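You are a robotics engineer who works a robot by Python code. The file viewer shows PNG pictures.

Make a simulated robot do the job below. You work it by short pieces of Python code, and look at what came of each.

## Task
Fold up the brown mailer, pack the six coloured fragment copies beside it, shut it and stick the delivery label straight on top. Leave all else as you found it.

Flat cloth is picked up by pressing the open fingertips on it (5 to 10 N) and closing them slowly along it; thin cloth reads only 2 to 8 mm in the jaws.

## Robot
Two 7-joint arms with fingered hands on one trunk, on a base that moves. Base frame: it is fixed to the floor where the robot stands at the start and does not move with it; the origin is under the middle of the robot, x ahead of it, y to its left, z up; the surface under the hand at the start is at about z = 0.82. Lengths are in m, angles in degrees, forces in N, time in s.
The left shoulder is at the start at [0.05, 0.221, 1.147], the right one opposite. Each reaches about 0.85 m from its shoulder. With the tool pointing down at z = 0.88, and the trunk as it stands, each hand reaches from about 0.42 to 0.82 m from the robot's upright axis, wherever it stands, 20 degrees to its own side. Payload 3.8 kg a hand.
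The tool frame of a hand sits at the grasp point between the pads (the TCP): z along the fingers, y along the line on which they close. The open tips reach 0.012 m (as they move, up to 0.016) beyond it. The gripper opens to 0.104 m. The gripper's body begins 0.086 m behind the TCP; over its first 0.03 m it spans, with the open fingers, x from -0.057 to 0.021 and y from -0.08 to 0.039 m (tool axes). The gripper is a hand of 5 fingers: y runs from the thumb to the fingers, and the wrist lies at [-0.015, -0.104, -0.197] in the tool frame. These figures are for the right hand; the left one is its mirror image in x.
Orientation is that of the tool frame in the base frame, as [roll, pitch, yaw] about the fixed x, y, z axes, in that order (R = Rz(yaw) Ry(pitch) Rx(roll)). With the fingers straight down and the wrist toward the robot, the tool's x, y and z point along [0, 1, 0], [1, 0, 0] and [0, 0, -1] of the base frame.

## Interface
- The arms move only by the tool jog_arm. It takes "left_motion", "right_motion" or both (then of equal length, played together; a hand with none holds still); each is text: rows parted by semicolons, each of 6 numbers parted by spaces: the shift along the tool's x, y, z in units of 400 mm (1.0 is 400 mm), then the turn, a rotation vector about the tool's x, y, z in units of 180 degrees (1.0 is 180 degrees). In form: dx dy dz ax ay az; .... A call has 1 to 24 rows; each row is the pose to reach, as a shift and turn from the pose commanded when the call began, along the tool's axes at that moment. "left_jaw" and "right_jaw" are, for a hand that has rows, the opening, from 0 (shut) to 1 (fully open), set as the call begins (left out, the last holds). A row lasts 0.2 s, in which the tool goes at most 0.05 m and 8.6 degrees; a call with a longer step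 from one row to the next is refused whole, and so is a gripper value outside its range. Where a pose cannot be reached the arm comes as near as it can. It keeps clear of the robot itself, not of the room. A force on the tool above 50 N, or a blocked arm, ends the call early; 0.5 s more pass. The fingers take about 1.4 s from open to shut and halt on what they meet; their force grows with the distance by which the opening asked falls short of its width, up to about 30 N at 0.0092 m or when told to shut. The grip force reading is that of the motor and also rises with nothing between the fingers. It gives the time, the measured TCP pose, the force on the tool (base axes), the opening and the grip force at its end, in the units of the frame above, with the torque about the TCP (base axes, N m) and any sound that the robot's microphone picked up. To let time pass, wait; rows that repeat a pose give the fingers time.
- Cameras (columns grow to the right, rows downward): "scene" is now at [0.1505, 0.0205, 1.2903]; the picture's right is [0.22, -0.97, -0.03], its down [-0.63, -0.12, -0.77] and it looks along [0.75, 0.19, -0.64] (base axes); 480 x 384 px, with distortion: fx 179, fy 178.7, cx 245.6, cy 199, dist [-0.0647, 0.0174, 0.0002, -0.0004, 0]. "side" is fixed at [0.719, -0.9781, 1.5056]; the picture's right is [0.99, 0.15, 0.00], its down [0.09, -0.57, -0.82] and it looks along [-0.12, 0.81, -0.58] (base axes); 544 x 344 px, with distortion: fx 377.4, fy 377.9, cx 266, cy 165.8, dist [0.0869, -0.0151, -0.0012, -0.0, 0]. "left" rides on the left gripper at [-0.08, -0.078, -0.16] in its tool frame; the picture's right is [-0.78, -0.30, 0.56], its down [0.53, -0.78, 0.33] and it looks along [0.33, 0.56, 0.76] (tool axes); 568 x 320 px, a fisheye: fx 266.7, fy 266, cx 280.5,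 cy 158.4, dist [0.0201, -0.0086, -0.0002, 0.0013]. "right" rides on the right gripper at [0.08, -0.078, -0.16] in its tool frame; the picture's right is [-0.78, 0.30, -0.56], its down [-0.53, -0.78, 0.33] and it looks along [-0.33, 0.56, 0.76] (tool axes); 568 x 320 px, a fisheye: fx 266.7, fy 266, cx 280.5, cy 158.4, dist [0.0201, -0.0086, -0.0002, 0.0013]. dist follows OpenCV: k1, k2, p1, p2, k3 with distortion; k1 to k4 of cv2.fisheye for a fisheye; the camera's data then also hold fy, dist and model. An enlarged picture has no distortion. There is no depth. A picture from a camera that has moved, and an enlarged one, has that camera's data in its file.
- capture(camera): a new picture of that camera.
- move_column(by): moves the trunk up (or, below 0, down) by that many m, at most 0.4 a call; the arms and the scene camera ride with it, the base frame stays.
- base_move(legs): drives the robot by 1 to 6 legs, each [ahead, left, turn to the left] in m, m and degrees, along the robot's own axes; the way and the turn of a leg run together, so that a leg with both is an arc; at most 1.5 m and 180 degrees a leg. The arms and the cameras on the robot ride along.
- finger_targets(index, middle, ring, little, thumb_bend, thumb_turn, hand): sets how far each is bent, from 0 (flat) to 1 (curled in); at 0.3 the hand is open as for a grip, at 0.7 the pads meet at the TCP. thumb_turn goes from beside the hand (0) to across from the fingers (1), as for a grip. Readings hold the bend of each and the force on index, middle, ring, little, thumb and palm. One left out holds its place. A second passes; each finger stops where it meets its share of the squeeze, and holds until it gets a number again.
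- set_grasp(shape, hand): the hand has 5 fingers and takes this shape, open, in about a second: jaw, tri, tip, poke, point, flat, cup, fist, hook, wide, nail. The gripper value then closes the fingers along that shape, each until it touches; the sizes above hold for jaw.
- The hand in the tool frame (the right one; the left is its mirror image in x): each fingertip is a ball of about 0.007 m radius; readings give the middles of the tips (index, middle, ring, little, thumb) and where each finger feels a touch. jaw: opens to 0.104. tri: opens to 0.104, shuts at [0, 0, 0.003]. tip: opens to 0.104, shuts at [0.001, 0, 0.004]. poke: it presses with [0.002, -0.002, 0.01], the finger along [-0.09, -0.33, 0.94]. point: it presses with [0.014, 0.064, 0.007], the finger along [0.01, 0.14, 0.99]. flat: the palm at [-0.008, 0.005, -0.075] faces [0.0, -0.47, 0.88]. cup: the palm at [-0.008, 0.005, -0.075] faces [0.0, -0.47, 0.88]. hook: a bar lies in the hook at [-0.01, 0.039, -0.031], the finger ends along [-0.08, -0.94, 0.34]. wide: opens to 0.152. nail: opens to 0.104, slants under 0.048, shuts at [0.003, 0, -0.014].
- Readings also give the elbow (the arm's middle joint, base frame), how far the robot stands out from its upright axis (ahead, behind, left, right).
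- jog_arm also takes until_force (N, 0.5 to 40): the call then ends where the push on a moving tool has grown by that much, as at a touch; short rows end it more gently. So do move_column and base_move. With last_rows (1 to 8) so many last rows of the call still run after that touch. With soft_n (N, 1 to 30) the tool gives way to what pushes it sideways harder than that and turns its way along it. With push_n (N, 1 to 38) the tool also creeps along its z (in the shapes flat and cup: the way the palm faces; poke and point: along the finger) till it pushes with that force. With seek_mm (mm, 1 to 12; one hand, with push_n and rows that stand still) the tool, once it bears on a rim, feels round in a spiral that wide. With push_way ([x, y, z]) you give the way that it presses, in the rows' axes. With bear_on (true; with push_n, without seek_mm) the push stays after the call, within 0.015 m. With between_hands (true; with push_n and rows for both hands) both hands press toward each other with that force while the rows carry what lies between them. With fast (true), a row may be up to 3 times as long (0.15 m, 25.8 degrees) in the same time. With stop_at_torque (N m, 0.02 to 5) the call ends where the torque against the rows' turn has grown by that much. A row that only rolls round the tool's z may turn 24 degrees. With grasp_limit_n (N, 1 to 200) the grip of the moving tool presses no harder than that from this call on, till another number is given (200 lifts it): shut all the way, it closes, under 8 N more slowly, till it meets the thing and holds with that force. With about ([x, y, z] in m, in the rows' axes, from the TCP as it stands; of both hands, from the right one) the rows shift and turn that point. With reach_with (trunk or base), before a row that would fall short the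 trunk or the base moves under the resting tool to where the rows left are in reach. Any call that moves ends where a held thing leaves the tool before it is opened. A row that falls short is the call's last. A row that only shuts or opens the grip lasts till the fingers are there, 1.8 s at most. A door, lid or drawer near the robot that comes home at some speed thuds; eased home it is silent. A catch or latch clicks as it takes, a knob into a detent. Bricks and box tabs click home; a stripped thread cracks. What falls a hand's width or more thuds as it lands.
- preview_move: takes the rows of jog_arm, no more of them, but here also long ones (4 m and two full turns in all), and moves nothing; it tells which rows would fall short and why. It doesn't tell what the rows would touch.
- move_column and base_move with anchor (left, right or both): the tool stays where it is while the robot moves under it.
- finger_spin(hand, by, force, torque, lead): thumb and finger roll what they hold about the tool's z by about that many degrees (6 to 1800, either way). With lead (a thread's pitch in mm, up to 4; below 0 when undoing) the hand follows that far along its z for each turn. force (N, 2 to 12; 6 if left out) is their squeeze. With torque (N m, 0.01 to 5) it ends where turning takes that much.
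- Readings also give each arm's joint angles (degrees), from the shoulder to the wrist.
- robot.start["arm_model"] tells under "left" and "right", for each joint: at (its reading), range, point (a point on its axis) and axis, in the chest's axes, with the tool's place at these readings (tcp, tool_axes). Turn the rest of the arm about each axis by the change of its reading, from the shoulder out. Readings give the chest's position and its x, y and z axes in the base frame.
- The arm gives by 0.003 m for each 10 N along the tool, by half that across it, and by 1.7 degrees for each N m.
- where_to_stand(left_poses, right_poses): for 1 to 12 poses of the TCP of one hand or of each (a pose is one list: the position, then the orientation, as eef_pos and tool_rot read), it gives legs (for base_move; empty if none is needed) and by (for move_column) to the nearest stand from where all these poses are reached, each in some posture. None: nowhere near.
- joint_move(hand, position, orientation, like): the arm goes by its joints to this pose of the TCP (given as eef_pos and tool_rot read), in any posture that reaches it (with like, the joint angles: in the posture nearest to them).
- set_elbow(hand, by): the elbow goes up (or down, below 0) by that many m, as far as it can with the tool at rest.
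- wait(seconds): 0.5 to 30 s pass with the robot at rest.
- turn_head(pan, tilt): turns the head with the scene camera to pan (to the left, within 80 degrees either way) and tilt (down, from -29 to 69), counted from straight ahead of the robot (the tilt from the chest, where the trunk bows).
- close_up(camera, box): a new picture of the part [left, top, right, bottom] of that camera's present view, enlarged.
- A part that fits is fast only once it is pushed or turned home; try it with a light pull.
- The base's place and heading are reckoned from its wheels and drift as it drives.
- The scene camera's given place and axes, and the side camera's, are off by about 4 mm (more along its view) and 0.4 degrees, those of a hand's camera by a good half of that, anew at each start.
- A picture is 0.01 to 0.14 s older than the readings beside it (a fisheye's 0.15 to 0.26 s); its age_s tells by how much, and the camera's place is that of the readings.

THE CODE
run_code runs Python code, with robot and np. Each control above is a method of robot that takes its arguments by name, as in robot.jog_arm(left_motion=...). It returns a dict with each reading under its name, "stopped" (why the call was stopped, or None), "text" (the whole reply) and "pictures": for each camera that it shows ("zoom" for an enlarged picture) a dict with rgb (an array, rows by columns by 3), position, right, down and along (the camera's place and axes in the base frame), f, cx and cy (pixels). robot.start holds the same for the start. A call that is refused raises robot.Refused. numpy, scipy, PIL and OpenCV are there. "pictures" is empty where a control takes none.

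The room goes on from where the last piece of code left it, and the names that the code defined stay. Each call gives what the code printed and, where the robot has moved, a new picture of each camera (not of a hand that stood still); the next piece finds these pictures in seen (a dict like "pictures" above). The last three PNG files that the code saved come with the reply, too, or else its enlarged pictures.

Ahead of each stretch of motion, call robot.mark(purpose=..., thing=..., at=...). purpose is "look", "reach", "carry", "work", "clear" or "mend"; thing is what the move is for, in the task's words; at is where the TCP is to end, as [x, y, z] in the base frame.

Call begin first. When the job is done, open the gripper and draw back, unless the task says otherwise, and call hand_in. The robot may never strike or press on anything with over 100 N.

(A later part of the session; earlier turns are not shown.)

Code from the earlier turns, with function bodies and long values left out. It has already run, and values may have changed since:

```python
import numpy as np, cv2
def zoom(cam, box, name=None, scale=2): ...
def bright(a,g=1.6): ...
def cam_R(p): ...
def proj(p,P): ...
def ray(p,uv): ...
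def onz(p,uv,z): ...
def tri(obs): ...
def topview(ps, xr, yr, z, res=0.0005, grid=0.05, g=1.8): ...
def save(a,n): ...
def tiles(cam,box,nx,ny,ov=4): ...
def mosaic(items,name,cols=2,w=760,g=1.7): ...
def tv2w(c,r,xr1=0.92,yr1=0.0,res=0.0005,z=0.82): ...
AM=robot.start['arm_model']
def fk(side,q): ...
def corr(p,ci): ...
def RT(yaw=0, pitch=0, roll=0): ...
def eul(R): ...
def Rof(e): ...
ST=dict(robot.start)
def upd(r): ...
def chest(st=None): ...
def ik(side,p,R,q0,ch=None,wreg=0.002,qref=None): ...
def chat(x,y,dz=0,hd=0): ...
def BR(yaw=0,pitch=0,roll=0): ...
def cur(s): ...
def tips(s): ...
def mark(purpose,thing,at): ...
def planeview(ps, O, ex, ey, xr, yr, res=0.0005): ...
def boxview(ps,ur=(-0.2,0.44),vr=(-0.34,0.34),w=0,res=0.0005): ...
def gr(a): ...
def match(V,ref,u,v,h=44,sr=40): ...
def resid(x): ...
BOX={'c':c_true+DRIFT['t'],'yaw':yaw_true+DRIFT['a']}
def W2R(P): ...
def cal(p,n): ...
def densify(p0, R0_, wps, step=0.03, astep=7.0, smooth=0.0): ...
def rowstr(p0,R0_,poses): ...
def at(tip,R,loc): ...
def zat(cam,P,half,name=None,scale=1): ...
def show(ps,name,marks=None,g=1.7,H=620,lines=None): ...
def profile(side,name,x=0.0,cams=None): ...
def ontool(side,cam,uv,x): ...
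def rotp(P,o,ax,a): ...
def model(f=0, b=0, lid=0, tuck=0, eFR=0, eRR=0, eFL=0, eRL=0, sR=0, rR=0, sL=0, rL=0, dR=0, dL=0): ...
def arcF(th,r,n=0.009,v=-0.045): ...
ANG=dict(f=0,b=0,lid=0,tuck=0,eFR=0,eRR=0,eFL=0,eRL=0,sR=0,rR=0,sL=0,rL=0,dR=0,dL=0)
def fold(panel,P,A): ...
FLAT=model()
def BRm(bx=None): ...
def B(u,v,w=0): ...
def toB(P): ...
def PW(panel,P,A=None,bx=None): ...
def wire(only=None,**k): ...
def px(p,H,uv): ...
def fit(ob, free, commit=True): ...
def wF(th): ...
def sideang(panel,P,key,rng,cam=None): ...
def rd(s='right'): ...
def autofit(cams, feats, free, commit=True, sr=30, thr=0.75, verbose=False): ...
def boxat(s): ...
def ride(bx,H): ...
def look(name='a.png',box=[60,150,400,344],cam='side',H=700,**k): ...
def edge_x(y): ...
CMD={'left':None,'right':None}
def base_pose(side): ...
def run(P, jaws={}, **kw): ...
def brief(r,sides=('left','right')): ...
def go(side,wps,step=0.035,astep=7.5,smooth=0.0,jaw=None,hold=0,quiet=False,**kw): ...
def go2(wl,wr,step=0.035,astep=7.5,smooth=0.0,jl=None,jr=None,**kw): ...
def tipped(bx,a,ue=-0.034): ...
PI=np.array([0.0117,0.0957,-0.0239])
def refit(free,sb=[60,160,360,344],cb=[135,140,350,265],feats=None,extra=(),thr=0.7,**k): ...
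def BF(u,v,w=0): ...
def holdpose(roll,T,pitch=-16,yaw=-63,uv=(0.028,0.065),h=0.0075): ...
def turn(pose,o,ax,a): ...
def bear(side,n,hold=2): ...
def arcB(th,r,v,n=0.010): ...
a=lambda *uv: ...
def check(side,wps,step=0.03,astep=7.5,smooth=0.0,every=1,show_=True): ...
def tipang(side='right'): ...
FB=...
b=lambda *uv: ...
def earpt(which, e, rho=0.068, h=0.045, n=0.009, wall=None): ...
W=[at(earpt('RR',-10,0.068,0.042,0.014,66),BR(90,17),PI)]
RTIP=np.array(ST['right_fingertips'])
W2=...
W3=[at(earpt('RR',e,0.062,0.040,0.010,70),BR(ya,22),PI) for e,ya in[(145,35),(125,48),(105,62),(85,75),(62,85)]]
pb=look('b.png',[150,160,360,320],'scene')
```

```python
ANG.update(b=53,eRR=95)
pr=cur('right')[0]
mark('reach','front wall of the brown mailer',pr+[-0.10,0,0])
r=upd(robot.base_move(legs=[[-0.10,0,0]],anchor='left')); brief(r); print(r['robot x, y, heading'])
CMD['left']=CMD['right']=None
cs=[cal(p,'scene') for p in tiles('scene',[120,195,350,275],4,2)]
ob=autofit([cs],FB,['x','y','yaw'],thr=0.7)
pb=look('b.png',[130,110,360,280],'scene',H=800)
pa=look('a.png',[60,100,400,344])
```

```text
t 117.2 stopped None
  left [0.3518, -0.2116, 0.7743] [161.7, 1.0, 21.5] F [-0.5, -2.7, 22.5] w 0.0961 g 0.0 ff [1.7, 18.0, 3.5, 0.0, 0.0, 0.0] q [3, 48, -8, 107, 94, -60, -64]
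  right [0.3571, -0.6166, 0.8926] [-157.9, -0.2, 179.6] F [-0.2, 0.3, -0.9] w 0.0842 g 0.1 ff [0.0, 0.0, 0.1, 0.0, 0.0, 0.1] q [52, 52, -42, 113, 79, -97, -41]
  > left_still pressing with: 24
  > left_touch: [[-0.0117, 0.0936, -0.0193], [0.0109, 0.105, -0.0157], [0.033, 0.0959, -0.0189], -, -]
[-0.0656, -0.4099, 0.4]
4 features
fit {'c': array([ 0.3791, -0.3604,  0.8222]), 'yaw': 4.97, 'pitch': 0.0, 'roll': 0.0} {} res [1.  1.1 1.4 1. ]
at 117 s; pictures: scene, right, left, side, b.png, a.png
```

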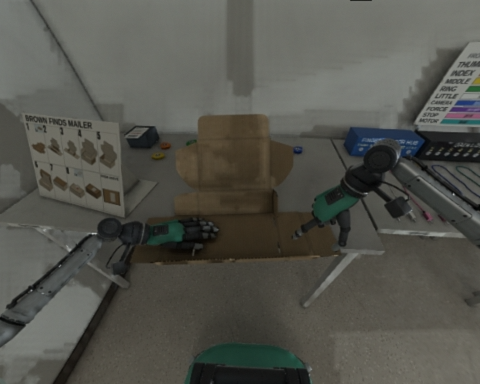

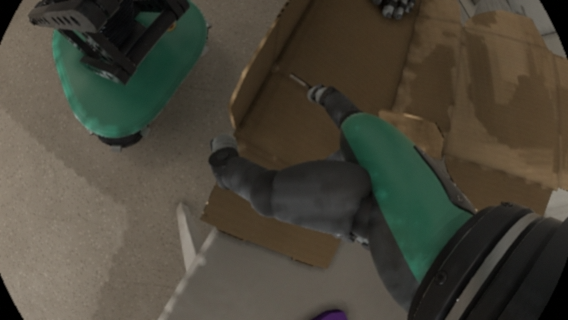

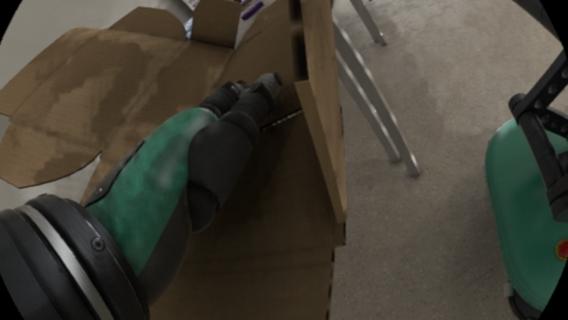

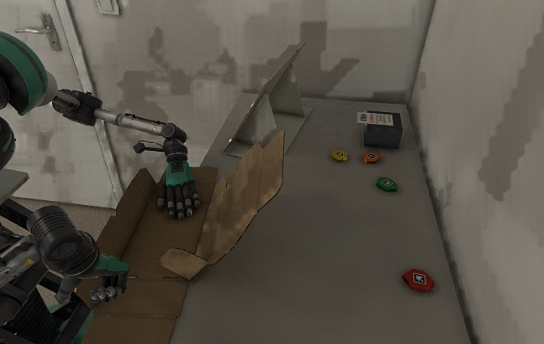

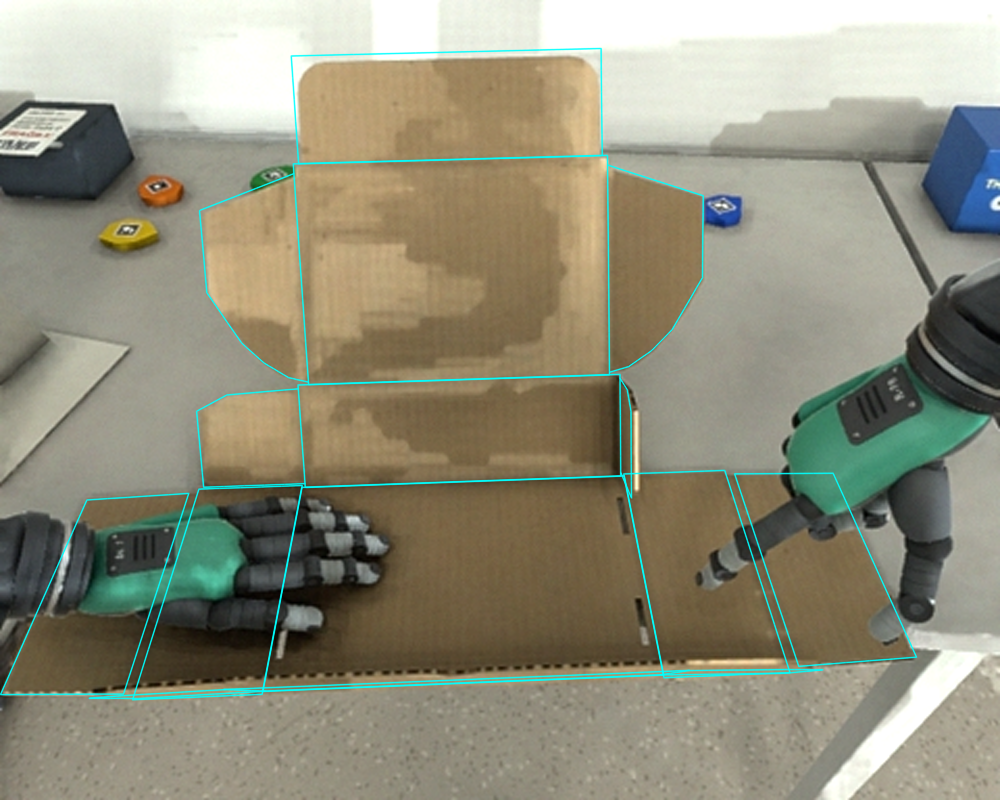

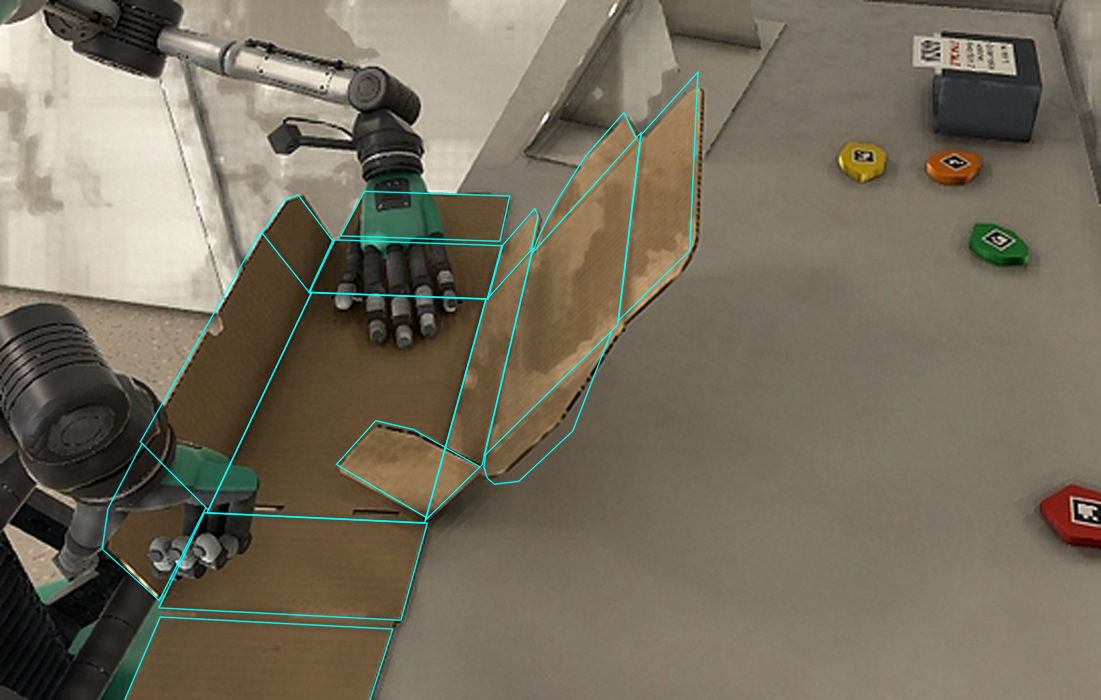

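```python
ANG.update(b=52,eRR=91,dR=12,f=68)
Rq=BR(88,22,-10)
W=[at(B(-0.075,-0.165,0.095),BR(90,22,-3),PI),at(B(-0.125,-0.135,0.098),BR(89,22,-8),PI),at(B(-0.137,-0.108,0.072),Rq,PI),(*at(arcF(62,0.066,0.009,-0.103),Rq,PI),0.012)]
W2=[at(arcF(th,0.066,0.009,-0.103),Rq,PI) for th in range(72,133,10)]
o=check('right',W+W2,0.025)
mark('mend','front wall of the brown mailer',W2[-1][0])
r=go('right',W+[(*w,0.012) for w in W2],step=0.028,smooth=0.6)
def tipangF():
    t=toB(tips('right')[0]); rr=np.hypot(t[0]+0.084,t[2]); return np.degrees(np.arctan2(t[2],-t[0]-0.084)+np.arcsin(0.009/rr)),rr,t
print(tipangF(),ST['left_finger forces'])
pa=look('a.png',[60,160,260,344],f=tipangF()[0])
```

```text
right 12 rows; max err 0.0 0.0 qmin [ 44.  48. -45. 117.  69. -99. -43.] qmax [ 52.  63. -35. 140.  84. -90. -28.]
  preview: every row is in reach | right fingertips at the last pose, as now bent (base frame): [[0.342, -0.466, 0.878], [0.356, -0.557, 0.943], [0.37, -0.556, 0.951], [0.385, -0.554, 0.959], [0.297, -0.552, 0.898]]
t 120.5 stopped None
  right [0.3567, -0.5639, 0.8937] [-158.0, 9.8, -176.5] F [-2.2, 0.8, 1.7] w 0.0864 g 1.4 ff [2.3, 0.1, 0.1, 0.0, 0.1, 0.0] q [52, 48, -45, 121, 69, -93, -37]
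  > left_still pressing with: 24
  > left_touch: [[-0.0121, 0.095, -0.0203], [0.011, 0.1058, -0.0165], [0.0334, 0.0976, -0.0209], -, -]
  > right_touch: [[0.0058, 0.0995, -0.0228], -, -, -, -]
   err mm [0.8 0.2 0.9] rows 14
(np.float64(130.71805127914197), np.float64(0.07050752205922904), array([-0.0452, -0.0992,  0.0589])) [1.5, 18.2, 3.4, 0.0, 0.0, 0.1]
at 120 s; pictures: scene, right, left, side, a.png
```

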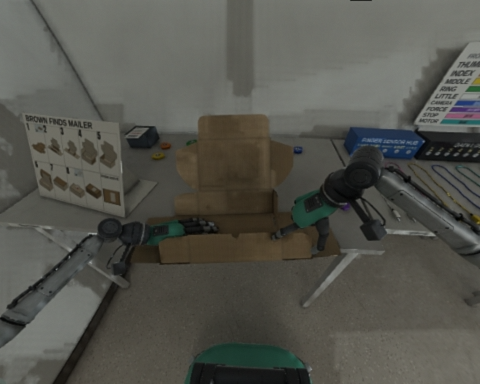

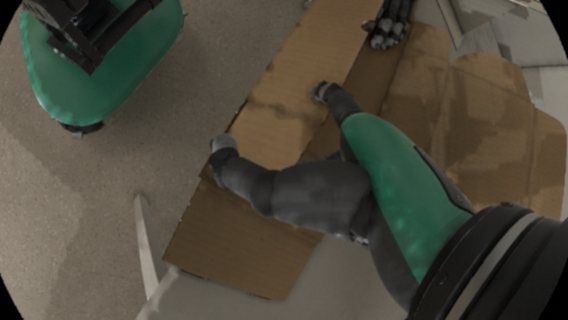

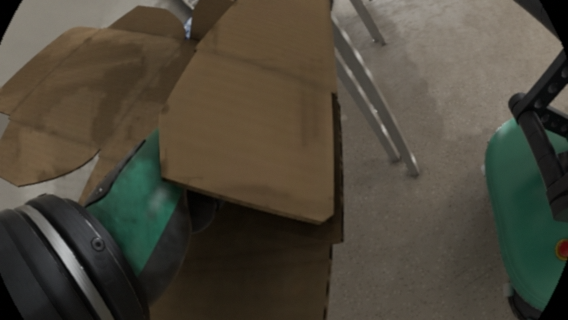

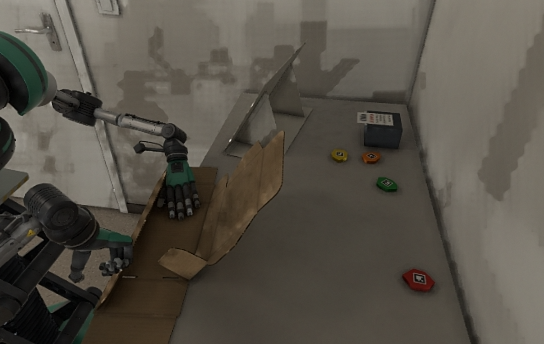

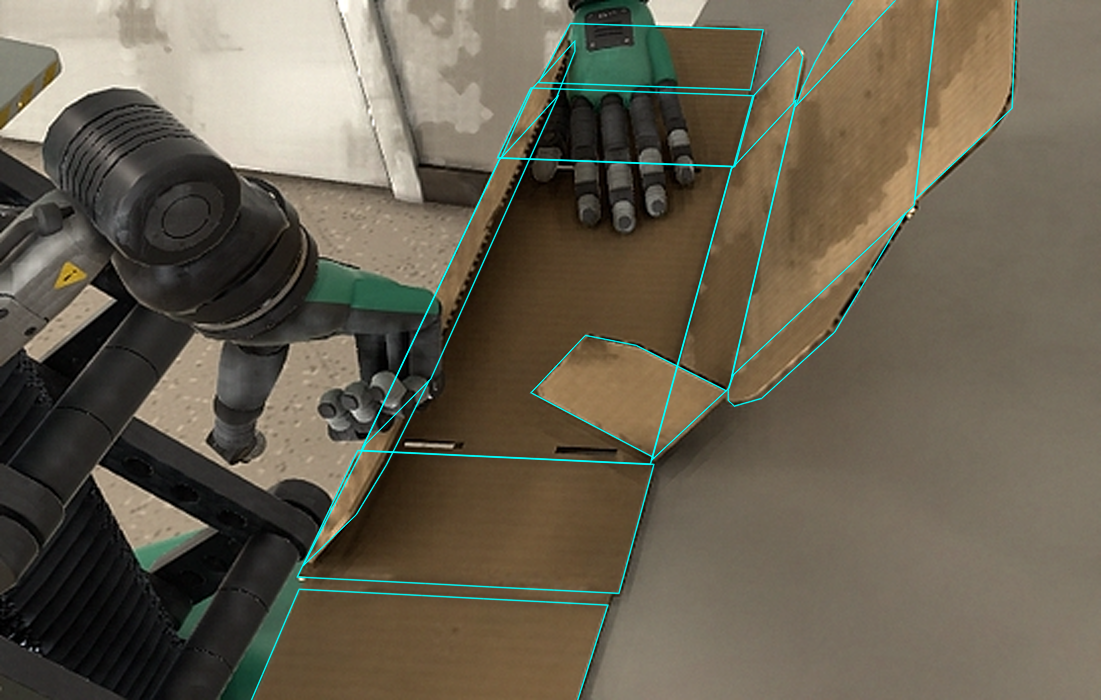

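```python
r=go('right',[at(arcF(th,0.064,0.009,-0.103),Rq,PI) for th in (139,146)],step=0.007); print(tipangF())
for dt in(2,4,6,8):
    r=upd(robot.wait(seconds=dt)); m=np.array(ST['right_mean force']); print(ST['time_s'],m,round(np.hypot(m[0],m[2]),2),ST['right_finger forces'][0],np.round(tipangF()[0],1),np.round(tipangF()[1],3),ST['left_finger forces'])
pa=look('a.png',[60,160,260,344],f=tipangF()[0])
```

```text
t 121.6 stopped None
  right [0.3643, -0.5631, 0.8817] [-158.3, 9.8, -176.4] F [-3.8, -2.4, 1.7] w 0.0884 g 2.2 ff [4.7, 0.0, 0.0, 0.0, 0.1, 0.1] q [51, 47, -45, 119, 68, -91, -39]
  > left_still pressing with: 24
  > left_touch: [[-0.012, 0.0947, -0.0199], [0.0111, 0.105, -0.016], [0.0326, 0.0955, -0.0199], -, -]
  > right_touch: [[0.0078, 0.1034, -0.0254], -, -, -, -]
   err mm [-2.1  0.1  0.7] rows 3
(np.float64(140.84391390234578), np.float64(0.06559207233317098), array([-0.0393, -0.0968,  0.048 ]))
123.7 [-3.2   0.1   3.01] 4.39 2.0 141.0 0.063 [2.4, 16.2, 5.9, 0.0, 0.0, 0.0]
127.8 [-2.68 -0.09  1.9 ] 3.29 1.7 135.4 0.062 [2.3, 16.8, 5.6, 0.0, 0.0, 0.1]
133.8 [-2.66  0.05  1.74] 3.18 3.8 147.1 0.064 [2.4, 17.2, 5.3, 0.0, 0.1, 0.5]
141.8 [-2.25 -0.38  1.48] 2.69 3.2 144.5 0.06 [3.2, 17.7, 1.8, 0.0, 0.0, 0.0]
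at 142 s; pictures: scene, right, side, a.png
```

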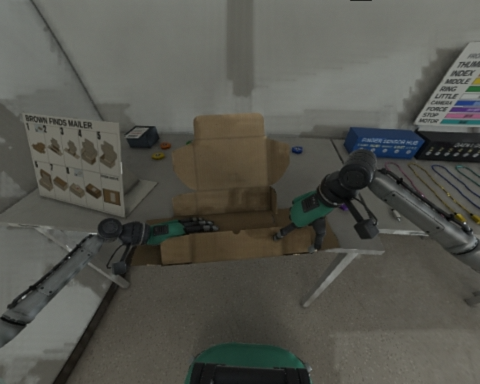

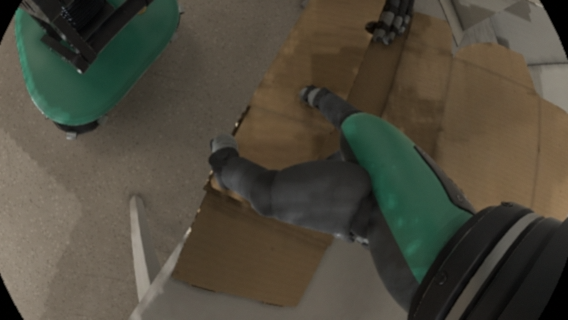

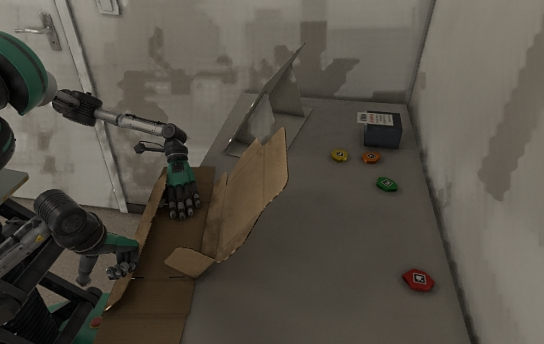

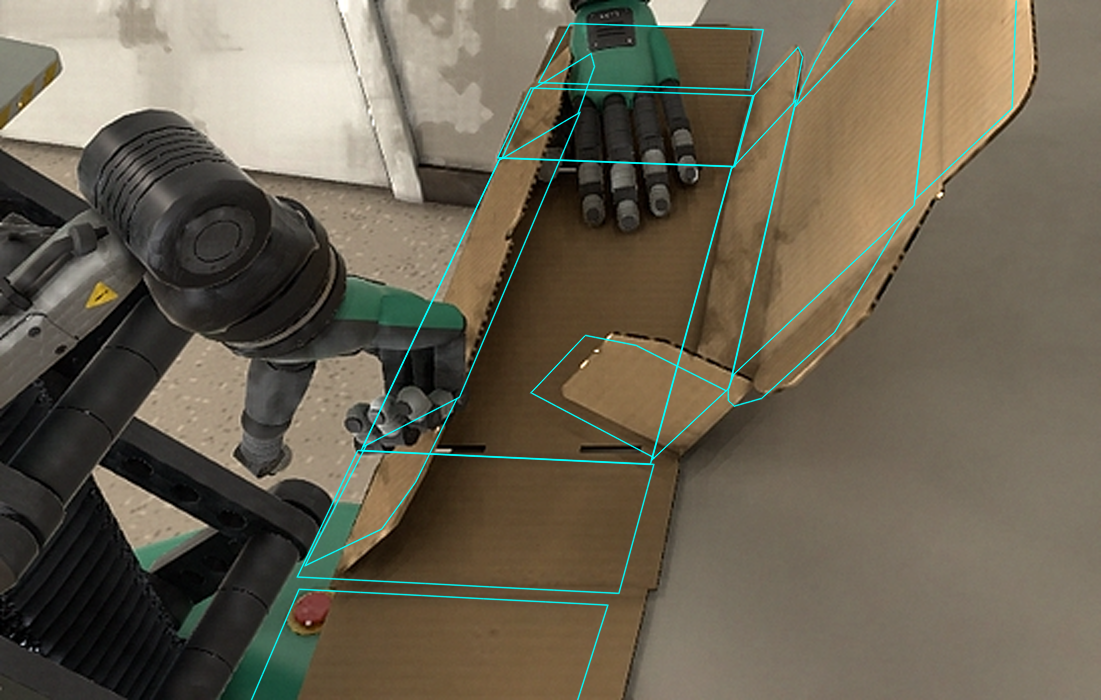

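```python
CMD['right']=None
cs=[cal(p,'scene') for p in tiles('scene',[120,195,350,275],4,2)]; sd_=[cal(p,'side') for p in tiles('side',[60,160,260,344],3,2)]
BOX['yaw']+=3; BOX['c'][0]+=0.004
ob=autofit([cs,sd_],FB,['x','y','yaw'],thr=0.65)
W=[at(arcF(th,0.066,0.009,v),Rq,PI) for th,v in[(120,-0.103),(103,-0.103),(86,-0.105),(72,-0.125),(62,-0.16)]]+[at(earpt('FR',-8,0.066,0.045,0.012,66),BR(88,20,-5),PI)]
mark('reach','right front ear of the brown mailer',W[-1][0])
r=go('right',W,step=0.018,smooth=0.6)
pa=look('a.png',[60,160,260,344],f=78)
pb=look('b.png',[130,170,360,290],'scene',H=700,f=78)
```

```text
5 features
fit {'c': array([ 0.388 , -0.3598,  0.8222]), 'yaw': 9.13, 'pitch': 0.0, 'roll': 0.0} {} res [4.1 3.3 7.3 3.  3.3]
t 144.7 stopped None
  right [0.3207, -0.6632, 0.8653] [-159.9, 5.2, -173.2] F [-0.5, 0.7, -0.5] w 0.0842 g 0.2 ff [0.0, 0.0, 0.1, 0.1, 0.0, 0.1] q [38, 69, -35, 123, 83, -82, -54]
  > left_still pressing with: 24
  > left_touch: [[-0.012, 0.0935, -0.0189], [0.0116, 0.1048, -0.0159], [0.033, 0.096, -0.0182], -, -]
   err mm [-0.3 -0.5 -0.7] rows 10
at 145 s; pictures: scene, right, left, side, a.png, b.png
```

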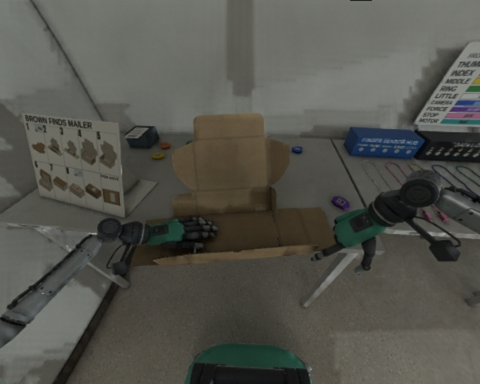

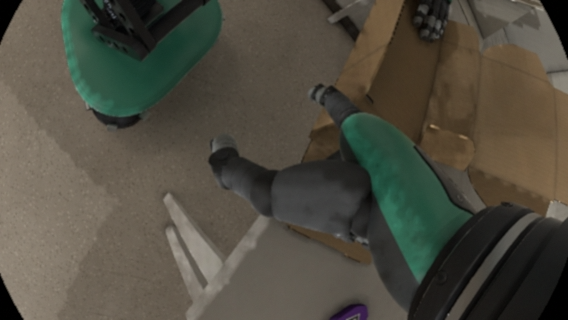

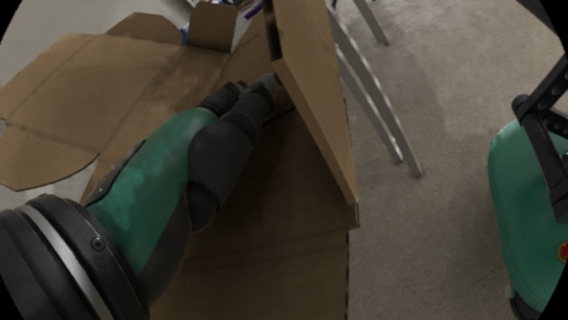

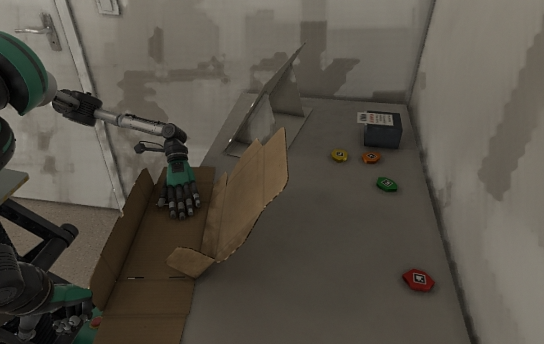

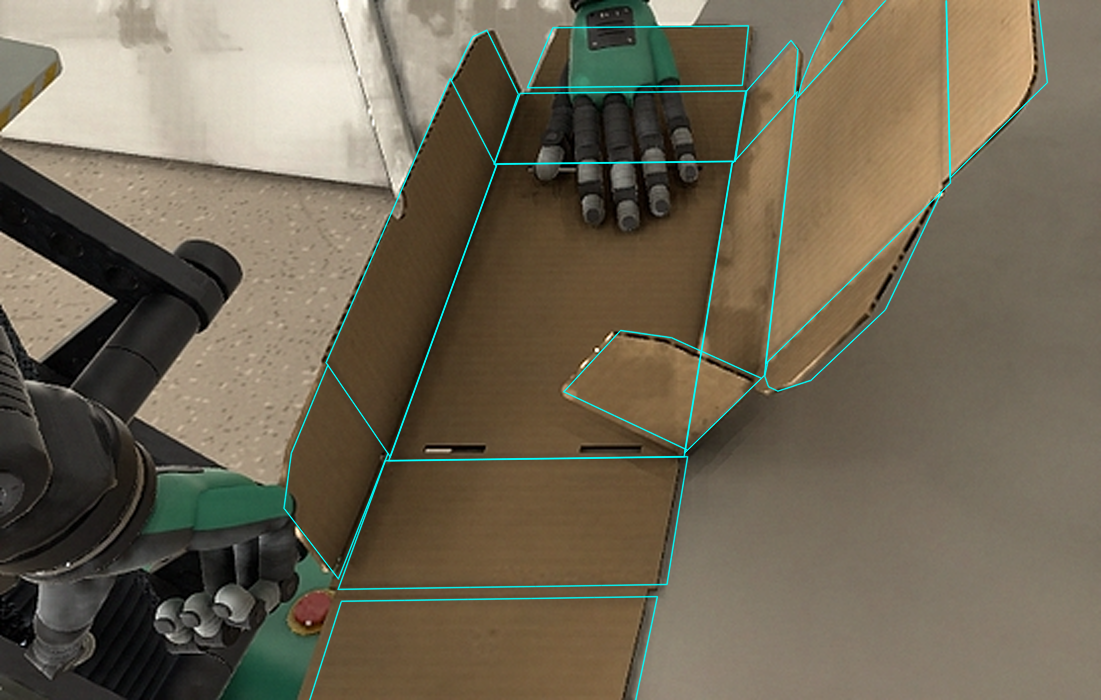

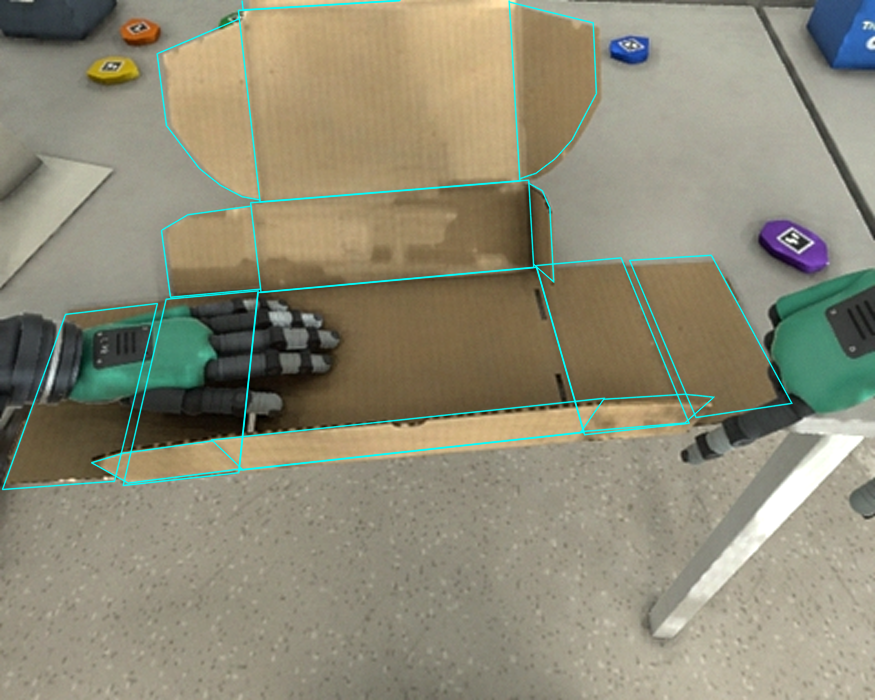

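```python
a=lambda *uv:(pa,px(pa,700,uv)); b=lambda *uv:(pb,px(pb,700,uv))
ANG['f']=79
ob=autofit([[cal(p,'scene') for p in tiles('scene',[120,195,350,275],4,2)]],FB,['x','y','yaw'],thr=0.65,commit=False)
fit([(*b(541,305),'base',(0.045,-0.1228)),(*b(712,258),'iR',(0.079,-0.297)),(*b(66,310),'iL',(0.079,0.297)),(*b(4,484),'iL',(-0.079,0.297)),(*b(707,395),'eFR',(-0.148,-0.2065)),(*b(408,425),'front',(-0.156,0))],['x','y','yaw','f'])
print(toB(tips('right')[0]))
W=[]
for e,wall,ya,pi in[(0,80,90,26),(18,87,90,28),(36,89,90,30),(54,88,90,30),(72,86,92,30),(90,83,94,30),(108,80,96,30),(126,78,99,30),(142,77,102,30),(156,76,104,30),(163,76,105,30)]:
    W.append(at(earpt('FR',e,0.064,0.030,0.009,wall),BR(ya-6,pi-4),PI))
for w in W: print(np.round(toB(w[1]@PI+w[0]),3),'thumb',np.round(toB(w[1]@RTIP[4]+w[0]),3),'pip',np.round(toB(w[1]@[-0.03,0.018,-0.022]+w[0]),3))
o=check('right',W,0.02); save(np.zeros((8,8,3),np.uint8),'z.png')
```

```text
4 features
fit {'c': array([ 0.3921, -0.357 ,  0.8222]), 'yaw': 7.52, 'pitch': 0.0, 'roll': 0.0} {} res [5.3 2.4 3.7 7.4]
fit {'c': array([ 0.3871, -0.359 ,  0.8222]), 'yaw': 8.34, 'pitch': 0.0, 'roll': 0.0} {'f': 79.7} res [3.3 1.  0.9 2.  3.6 2.8]
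[-0.1184 -0.1923  0.0322]
[-0.098 -0.19   0.028] thumb [-0.153 -0.268  0.057] pip [-0.064 -0.267  0.055]
[-0.074 -0.19   0.031] thumb [-0.129 -0.267  0.063] pip [-0.04  -0.266  0.06 ]
[-0.054 -0.183  0.031] thumb [-0.109 -0.259  0.066] pip [-0.02  -0.258  0.063]
[-0.039 -0.171  0.032] thumb [-0.093 -0.247  0.067] pip [-0.005 -0.246  0.064]
[-0.028 -0.155  0.034] thumb [-0.08  -0.232  0.069] pip [ 0.009 -0.228  0.066]
[-0.024 -0.135  0.038] thumb [-0.073 -0.215  0.073] pip [ 0.015 -0.207  0.07 ]
[-0.027 -0.115  0.041] thumb [-0.073 -0.196  0.076] pip [ 0.015 -0.186  0.073]
[-0.034 -0.096  0.041] thumb [-0.076 -0.179  0.076] pip [ 0.011 -0.164  0.074]
[-0.045 -0.081  0.04 ] thumb [-0.083 -0.167  0.075] pip [ 0.003 -0.147  0.072]
[-0.058 -0.071  0.037] thumb [-0.092 -0.158  0.073] pip [-0.007 -0.136  0.07 ]
[-0.065 -0.068  0.036] thumb [-0.098 -0.155  0.071] pip [-0.013 -0.131  0.068]
right 11 rows; max err 0.0 0.0 qmin [  43.   34.  -53.  100.   71. -102.  -49.] qmax [ 61.  62. -39. 117.  81. -91. -48.]
  preview: every row is in reach | right fingertips at the last pose, as now bent (base frame): [[0.333, -0.435, 0.858], [0.379, -0.511, 0.928], [0.393, -0.506, 0.933], [0.408, -0.5, 0.938], [0.314, -0.525, 0.893]]
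at 145 s; pictures: scene, side, z.png
```

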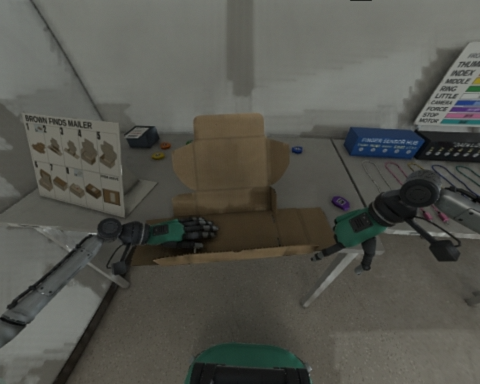

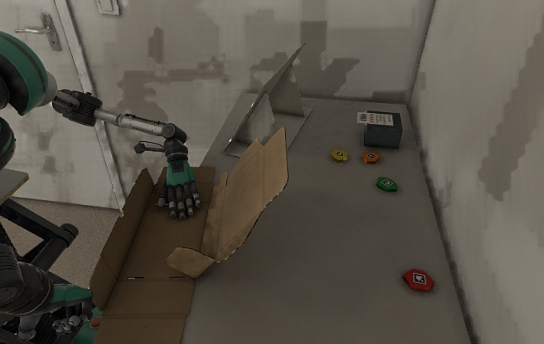

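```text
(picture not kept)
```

```python
mark('work','right front ear of the brown mailer',W[-1][0])
r=go('right',W,step=0.018,astep=7,smooth=0.5)
r=upd(robot.wait(seconds=2.5)); print(rd(),toB(tips('right')[0]))
pr_=cal(zoom('right',[180,0,420,200]),'right'); show([pr_],'a.png',H=700,lines=wire(['base','front','eFR','oR'],eFR=158,f=77))
pb=look('b.png',[190,170,340,290],'scene',H=700,eFR=158,f=77)
```

```text
t 147.6 stopped None
  right [0.3728, -0.5237, 0.8791] [-153.7, -0.2, -162.8] F [0.8, -0.5, 0.1] w 0.0819 g 0.2 ff [0.7, 0.0, 0.0, 0.1, 0.0, 0.1] q [59, 33, -52, 105, 70, -103, -48]
  > left_still pressing with: 24
  > left_touch: [[-0.0118, 0.0933, -0.0198], [0.0109, 0.1045, -0.0172], [0.0328, 0.0955, -0.0202], -, -]
  > right_touch: [[0.0148, 0.1007, -0.0194], -, -, -, -]
   err mm [-0.   0.3  0.7] rows 12
(150.2, [7.2, 0.1, 0.0, 0.0, 0.0, 0.0], [1.5, 6.3, 3.4], [0.85, 3.57, 1.98]) [-0.0576 -0.0586  0.04  ]
at 151 s; pictures: scene, right, side, a.png, b.png
```

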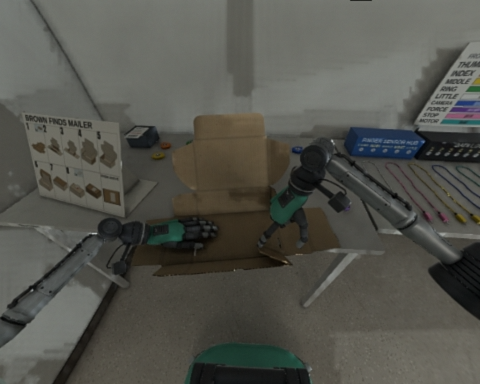

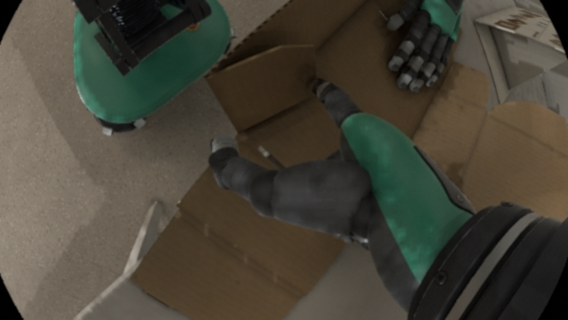

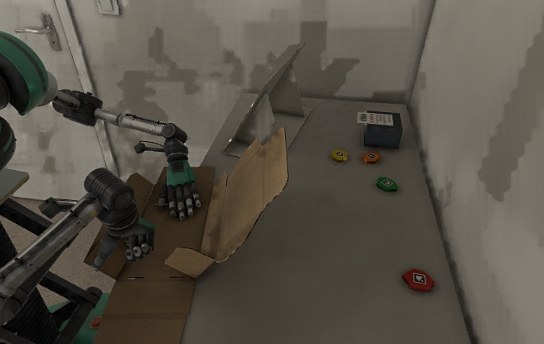

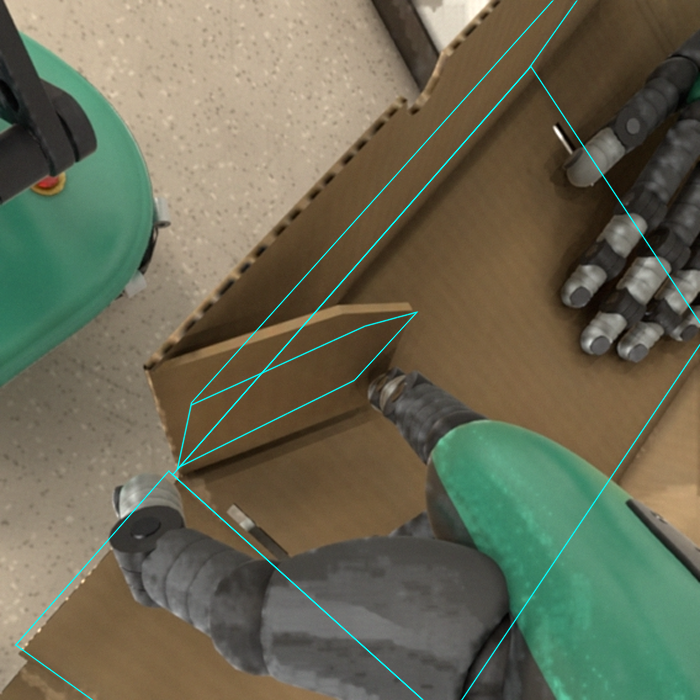

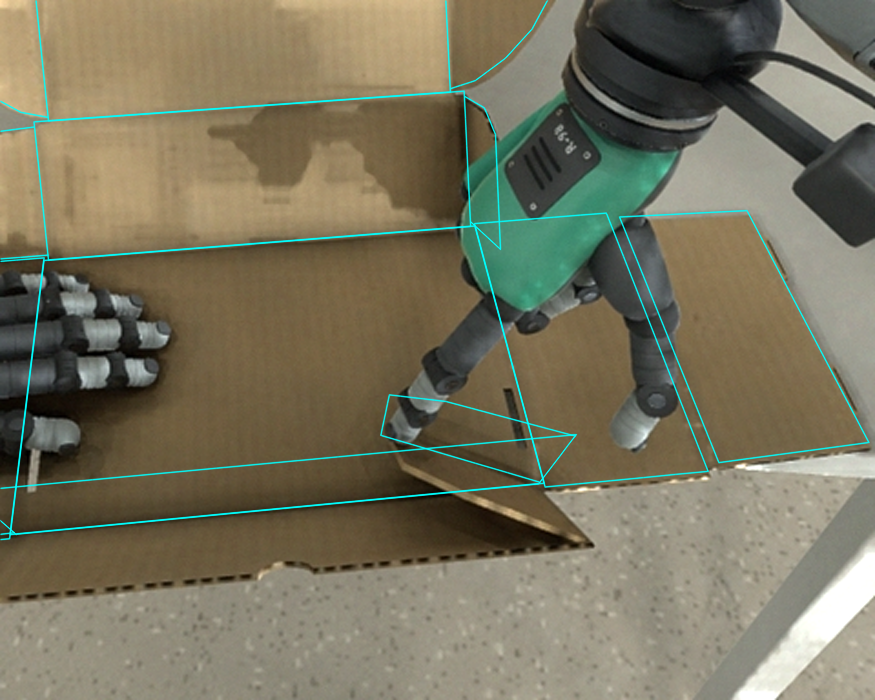

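```python
mosaic([('side',[60,140,360,344]),('scene',[120,120,380,300]),('left',[0,0,568,320]),('right',[0,0,568,320])],'m.png')
```

```text
at 151 s; pictures: m.png
```

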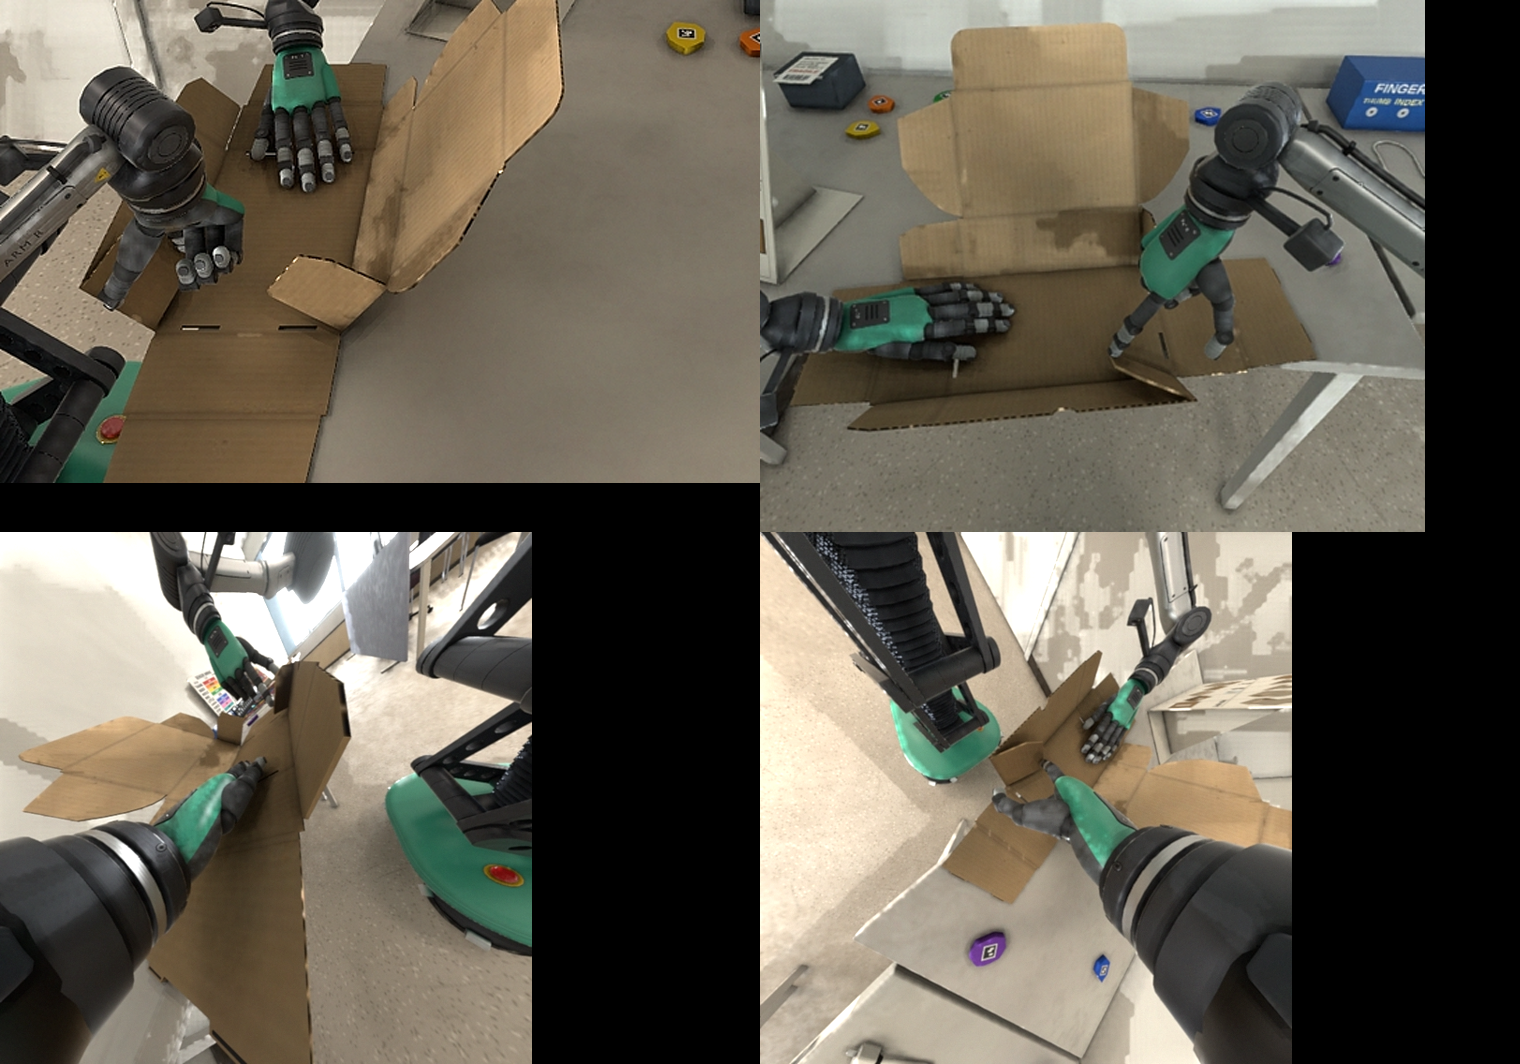

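```python
P=B(-0.07,-0.085,0.04)
ps=[zat('scene',P,42),zat('right',P,60),zat('left',P,45)]
show(ps,'a.png',H=520,marks=tips('right'),g=2.0)
print(np.round([toB(t) for t in tips('right')],4)); print(rd())
print({k:ST[k] for k in ST if k.startswith('right') or k.startswith('base') or 'chest' in k})
```

```text
[[-0.0576 -0.0586  0.04  ]
 [-0.0281 -0.1454  0.1068]
 [-0.0134 -0.1431  0.1131]
 [ 0.0021 -0.1389  0.1185]
 [-0.0956 -0.1497  0.0727]]
(150.2, [7.2, 0.1, 0.0, 0.0, 0.0, 0.0], [1.5, 6.3, 3.4], [0.85, 3.57, 1.98])
{'right_eef_pos': [0.374, -0.5193, 0.8801], 'right_tool_rot': [-154.9, 0.1, -163.6], 'right_wrist_force': [1.5, 6.3, 3.4], 'right_wrist_torque': [0.4, 0.05, -0.45], 'right_width': 0.0885, 'right_grasp_force': 3.7, 'right_shape': 'fingers', 'right_bend': [0.0, 0.95, 0.95, 0.95, 0.81, 0.51], 'right_finger forces': [7.2, 0.1, 0.0, 0.0, 0.0, 0.0], 'right_fingertips': [[0.0074, 0.0983, -0.0263], [-0.0097, -0.0116, -0.0486], [-0.0246, -0.0141, -0.0543], [-0.0406, -0.0146, -0.06], [0.0578, 0.0075, -0.02]], 'right_joint angles': [59.2, 33.1, -51.5, 105.4, 70.8, -102.5, -47.6], 'right_elbow': [0.1958, -0.7719, 1.0017], 'chest position': [-0.0574, -0.41, 1.1544], 'chest axes': [[0.9905, 0.0036, -0.1372], [-0.0037, 1.0, -0.0002], [0.1372, 0.0007, 0.9905]], "right joints allow a turn about the tool's z of": [110.0, -140.0], 'right_mean force': [0.85, 3.57, 1.98], 'right_touch': [[0.011, 0.1056, -0.0259], None, None, None, None], 'right hand out of reach, approached as far as the arm can': 'row 7 (row 7: the arm is stretched; short by 0.005 m and 2.0 degrees)'}
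at 151 s; pictures: a.png
```

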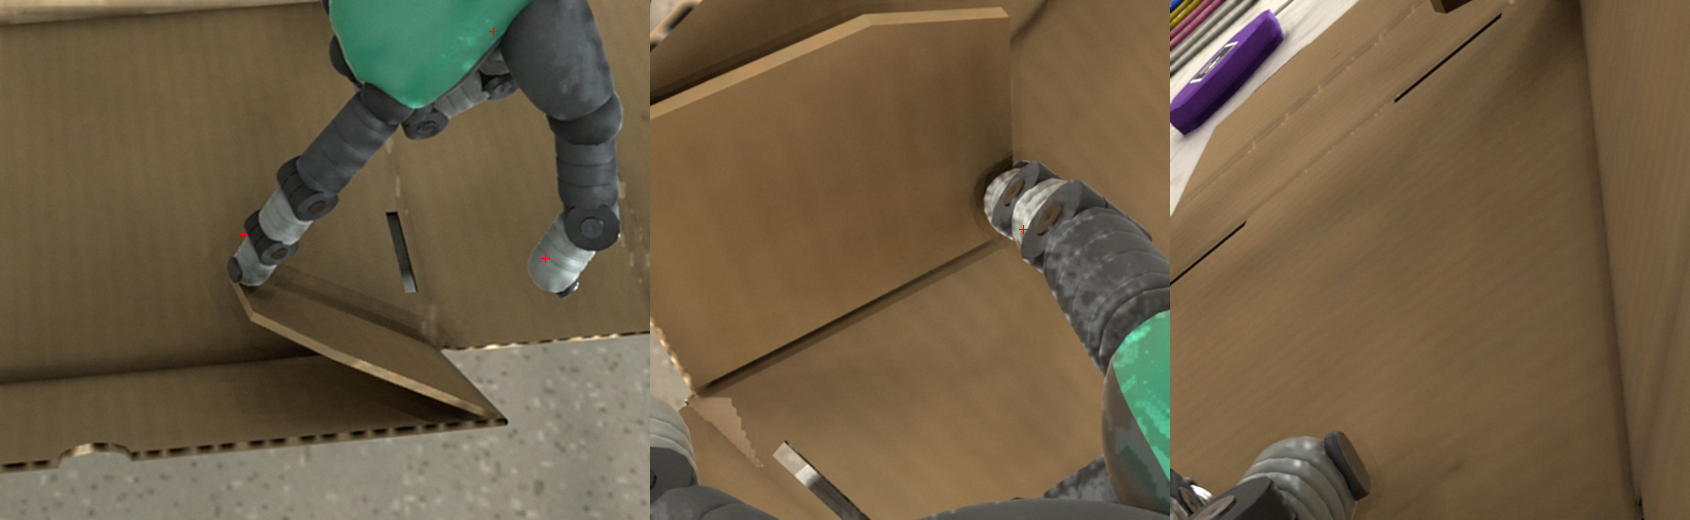

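```python
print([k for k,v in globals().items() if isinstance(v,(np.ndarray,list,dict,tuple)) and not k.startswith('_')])
print(AM['right']['range'])
print(np.array(ST['left_fingertips']), ST['left_bend'])
print(FLAT['eRR'], FLAT['dL'], FLAT['iR'], FLAT['tuck'])
print('cmd tip', toB(CMD['right'][0]+CMD['right'][1]@PI) if CMD['right'] is not None else None)
R1=BR(99,26); R2=BR(92,24)
w=[at(B(-0.050,-0.085,0.062),R1,PI),at(B(-0.052,-0.100,0.112),R1,PI),at(B(-0.100,-0.075,0.112),R2,PI),at(B(-0.138,-0.055,0.092),R2,PI),at(B(-0.140,-0.045,0.060),R2,PI)]
o=check('right',w)
```

```text
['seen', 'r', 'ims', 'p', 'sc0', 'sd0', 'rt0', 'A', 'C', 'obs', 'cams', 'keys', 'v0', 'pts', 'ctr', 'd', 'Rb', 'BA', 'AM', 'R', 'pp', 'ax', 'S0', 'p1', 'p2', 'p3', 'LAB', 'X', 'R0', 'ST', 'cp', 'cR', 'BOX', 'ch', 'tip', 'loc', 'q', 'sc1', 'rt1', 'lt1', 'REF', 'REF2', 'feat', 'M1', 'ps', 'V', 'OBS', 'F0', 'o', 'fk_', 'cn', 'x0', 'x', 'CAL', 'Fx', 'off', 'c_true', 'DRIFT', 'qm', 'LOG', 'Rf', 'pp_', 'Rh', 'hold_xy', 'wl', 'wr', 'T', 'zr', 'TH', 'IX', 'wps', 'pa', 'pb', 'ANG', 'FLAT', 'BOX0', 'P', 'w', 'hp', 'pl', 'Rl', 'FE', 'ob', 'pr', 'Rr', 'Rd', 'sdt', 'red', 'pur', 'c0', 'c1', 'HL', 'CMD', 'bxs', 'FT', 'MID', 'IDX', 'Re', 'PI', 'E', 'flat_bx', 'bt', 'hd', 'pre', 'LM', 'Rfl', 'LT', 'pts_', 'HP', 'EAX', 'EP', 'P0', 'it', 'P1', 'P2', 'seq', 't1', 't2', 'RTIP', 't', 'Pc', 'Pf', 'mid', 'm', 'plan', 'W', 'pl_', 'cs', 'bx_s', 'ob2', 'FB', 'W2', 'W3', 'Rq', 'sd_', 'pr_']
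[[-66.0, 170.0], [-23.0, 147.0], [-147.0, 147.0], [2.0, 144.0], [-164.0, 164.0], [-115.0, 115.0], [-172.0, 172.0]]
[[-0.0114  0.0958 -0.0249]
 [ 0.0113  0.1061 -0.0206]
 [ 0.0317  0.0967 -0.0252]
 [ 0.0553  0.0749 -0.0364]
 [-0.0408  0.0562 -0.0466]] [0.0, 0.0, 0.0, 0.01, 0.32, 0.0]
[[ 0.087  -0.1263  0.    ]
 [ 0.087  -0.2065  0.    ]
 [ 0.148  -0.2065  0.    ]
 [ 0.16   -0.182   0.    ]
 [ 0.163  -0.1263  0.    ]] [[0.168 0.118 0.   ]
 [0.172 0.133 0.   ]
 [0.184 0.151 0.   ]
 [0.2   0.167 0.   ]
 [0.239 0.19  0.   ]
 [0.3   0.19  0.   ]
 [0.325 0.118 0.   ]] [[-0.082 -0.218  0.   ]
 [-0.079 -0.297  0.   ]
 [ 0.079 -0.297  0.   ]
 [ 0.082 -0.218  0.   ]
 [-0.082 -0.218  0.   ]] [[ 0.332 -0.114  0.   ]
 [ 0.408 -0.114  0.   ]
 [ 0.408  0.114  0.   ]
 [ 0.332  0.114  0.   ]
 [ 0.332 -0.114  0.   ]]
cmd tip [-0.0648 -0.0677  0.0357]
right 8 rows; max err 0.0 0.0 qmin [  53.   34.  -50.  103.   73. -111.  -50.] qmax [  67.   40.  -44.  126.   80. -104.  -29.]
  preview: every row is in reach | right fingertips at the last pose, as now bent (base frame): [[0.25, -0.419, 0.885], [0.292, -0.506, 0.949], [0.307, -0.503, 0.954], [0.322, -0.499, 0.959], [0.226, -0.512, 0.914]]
at 151 s; pictures: scene, side
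```

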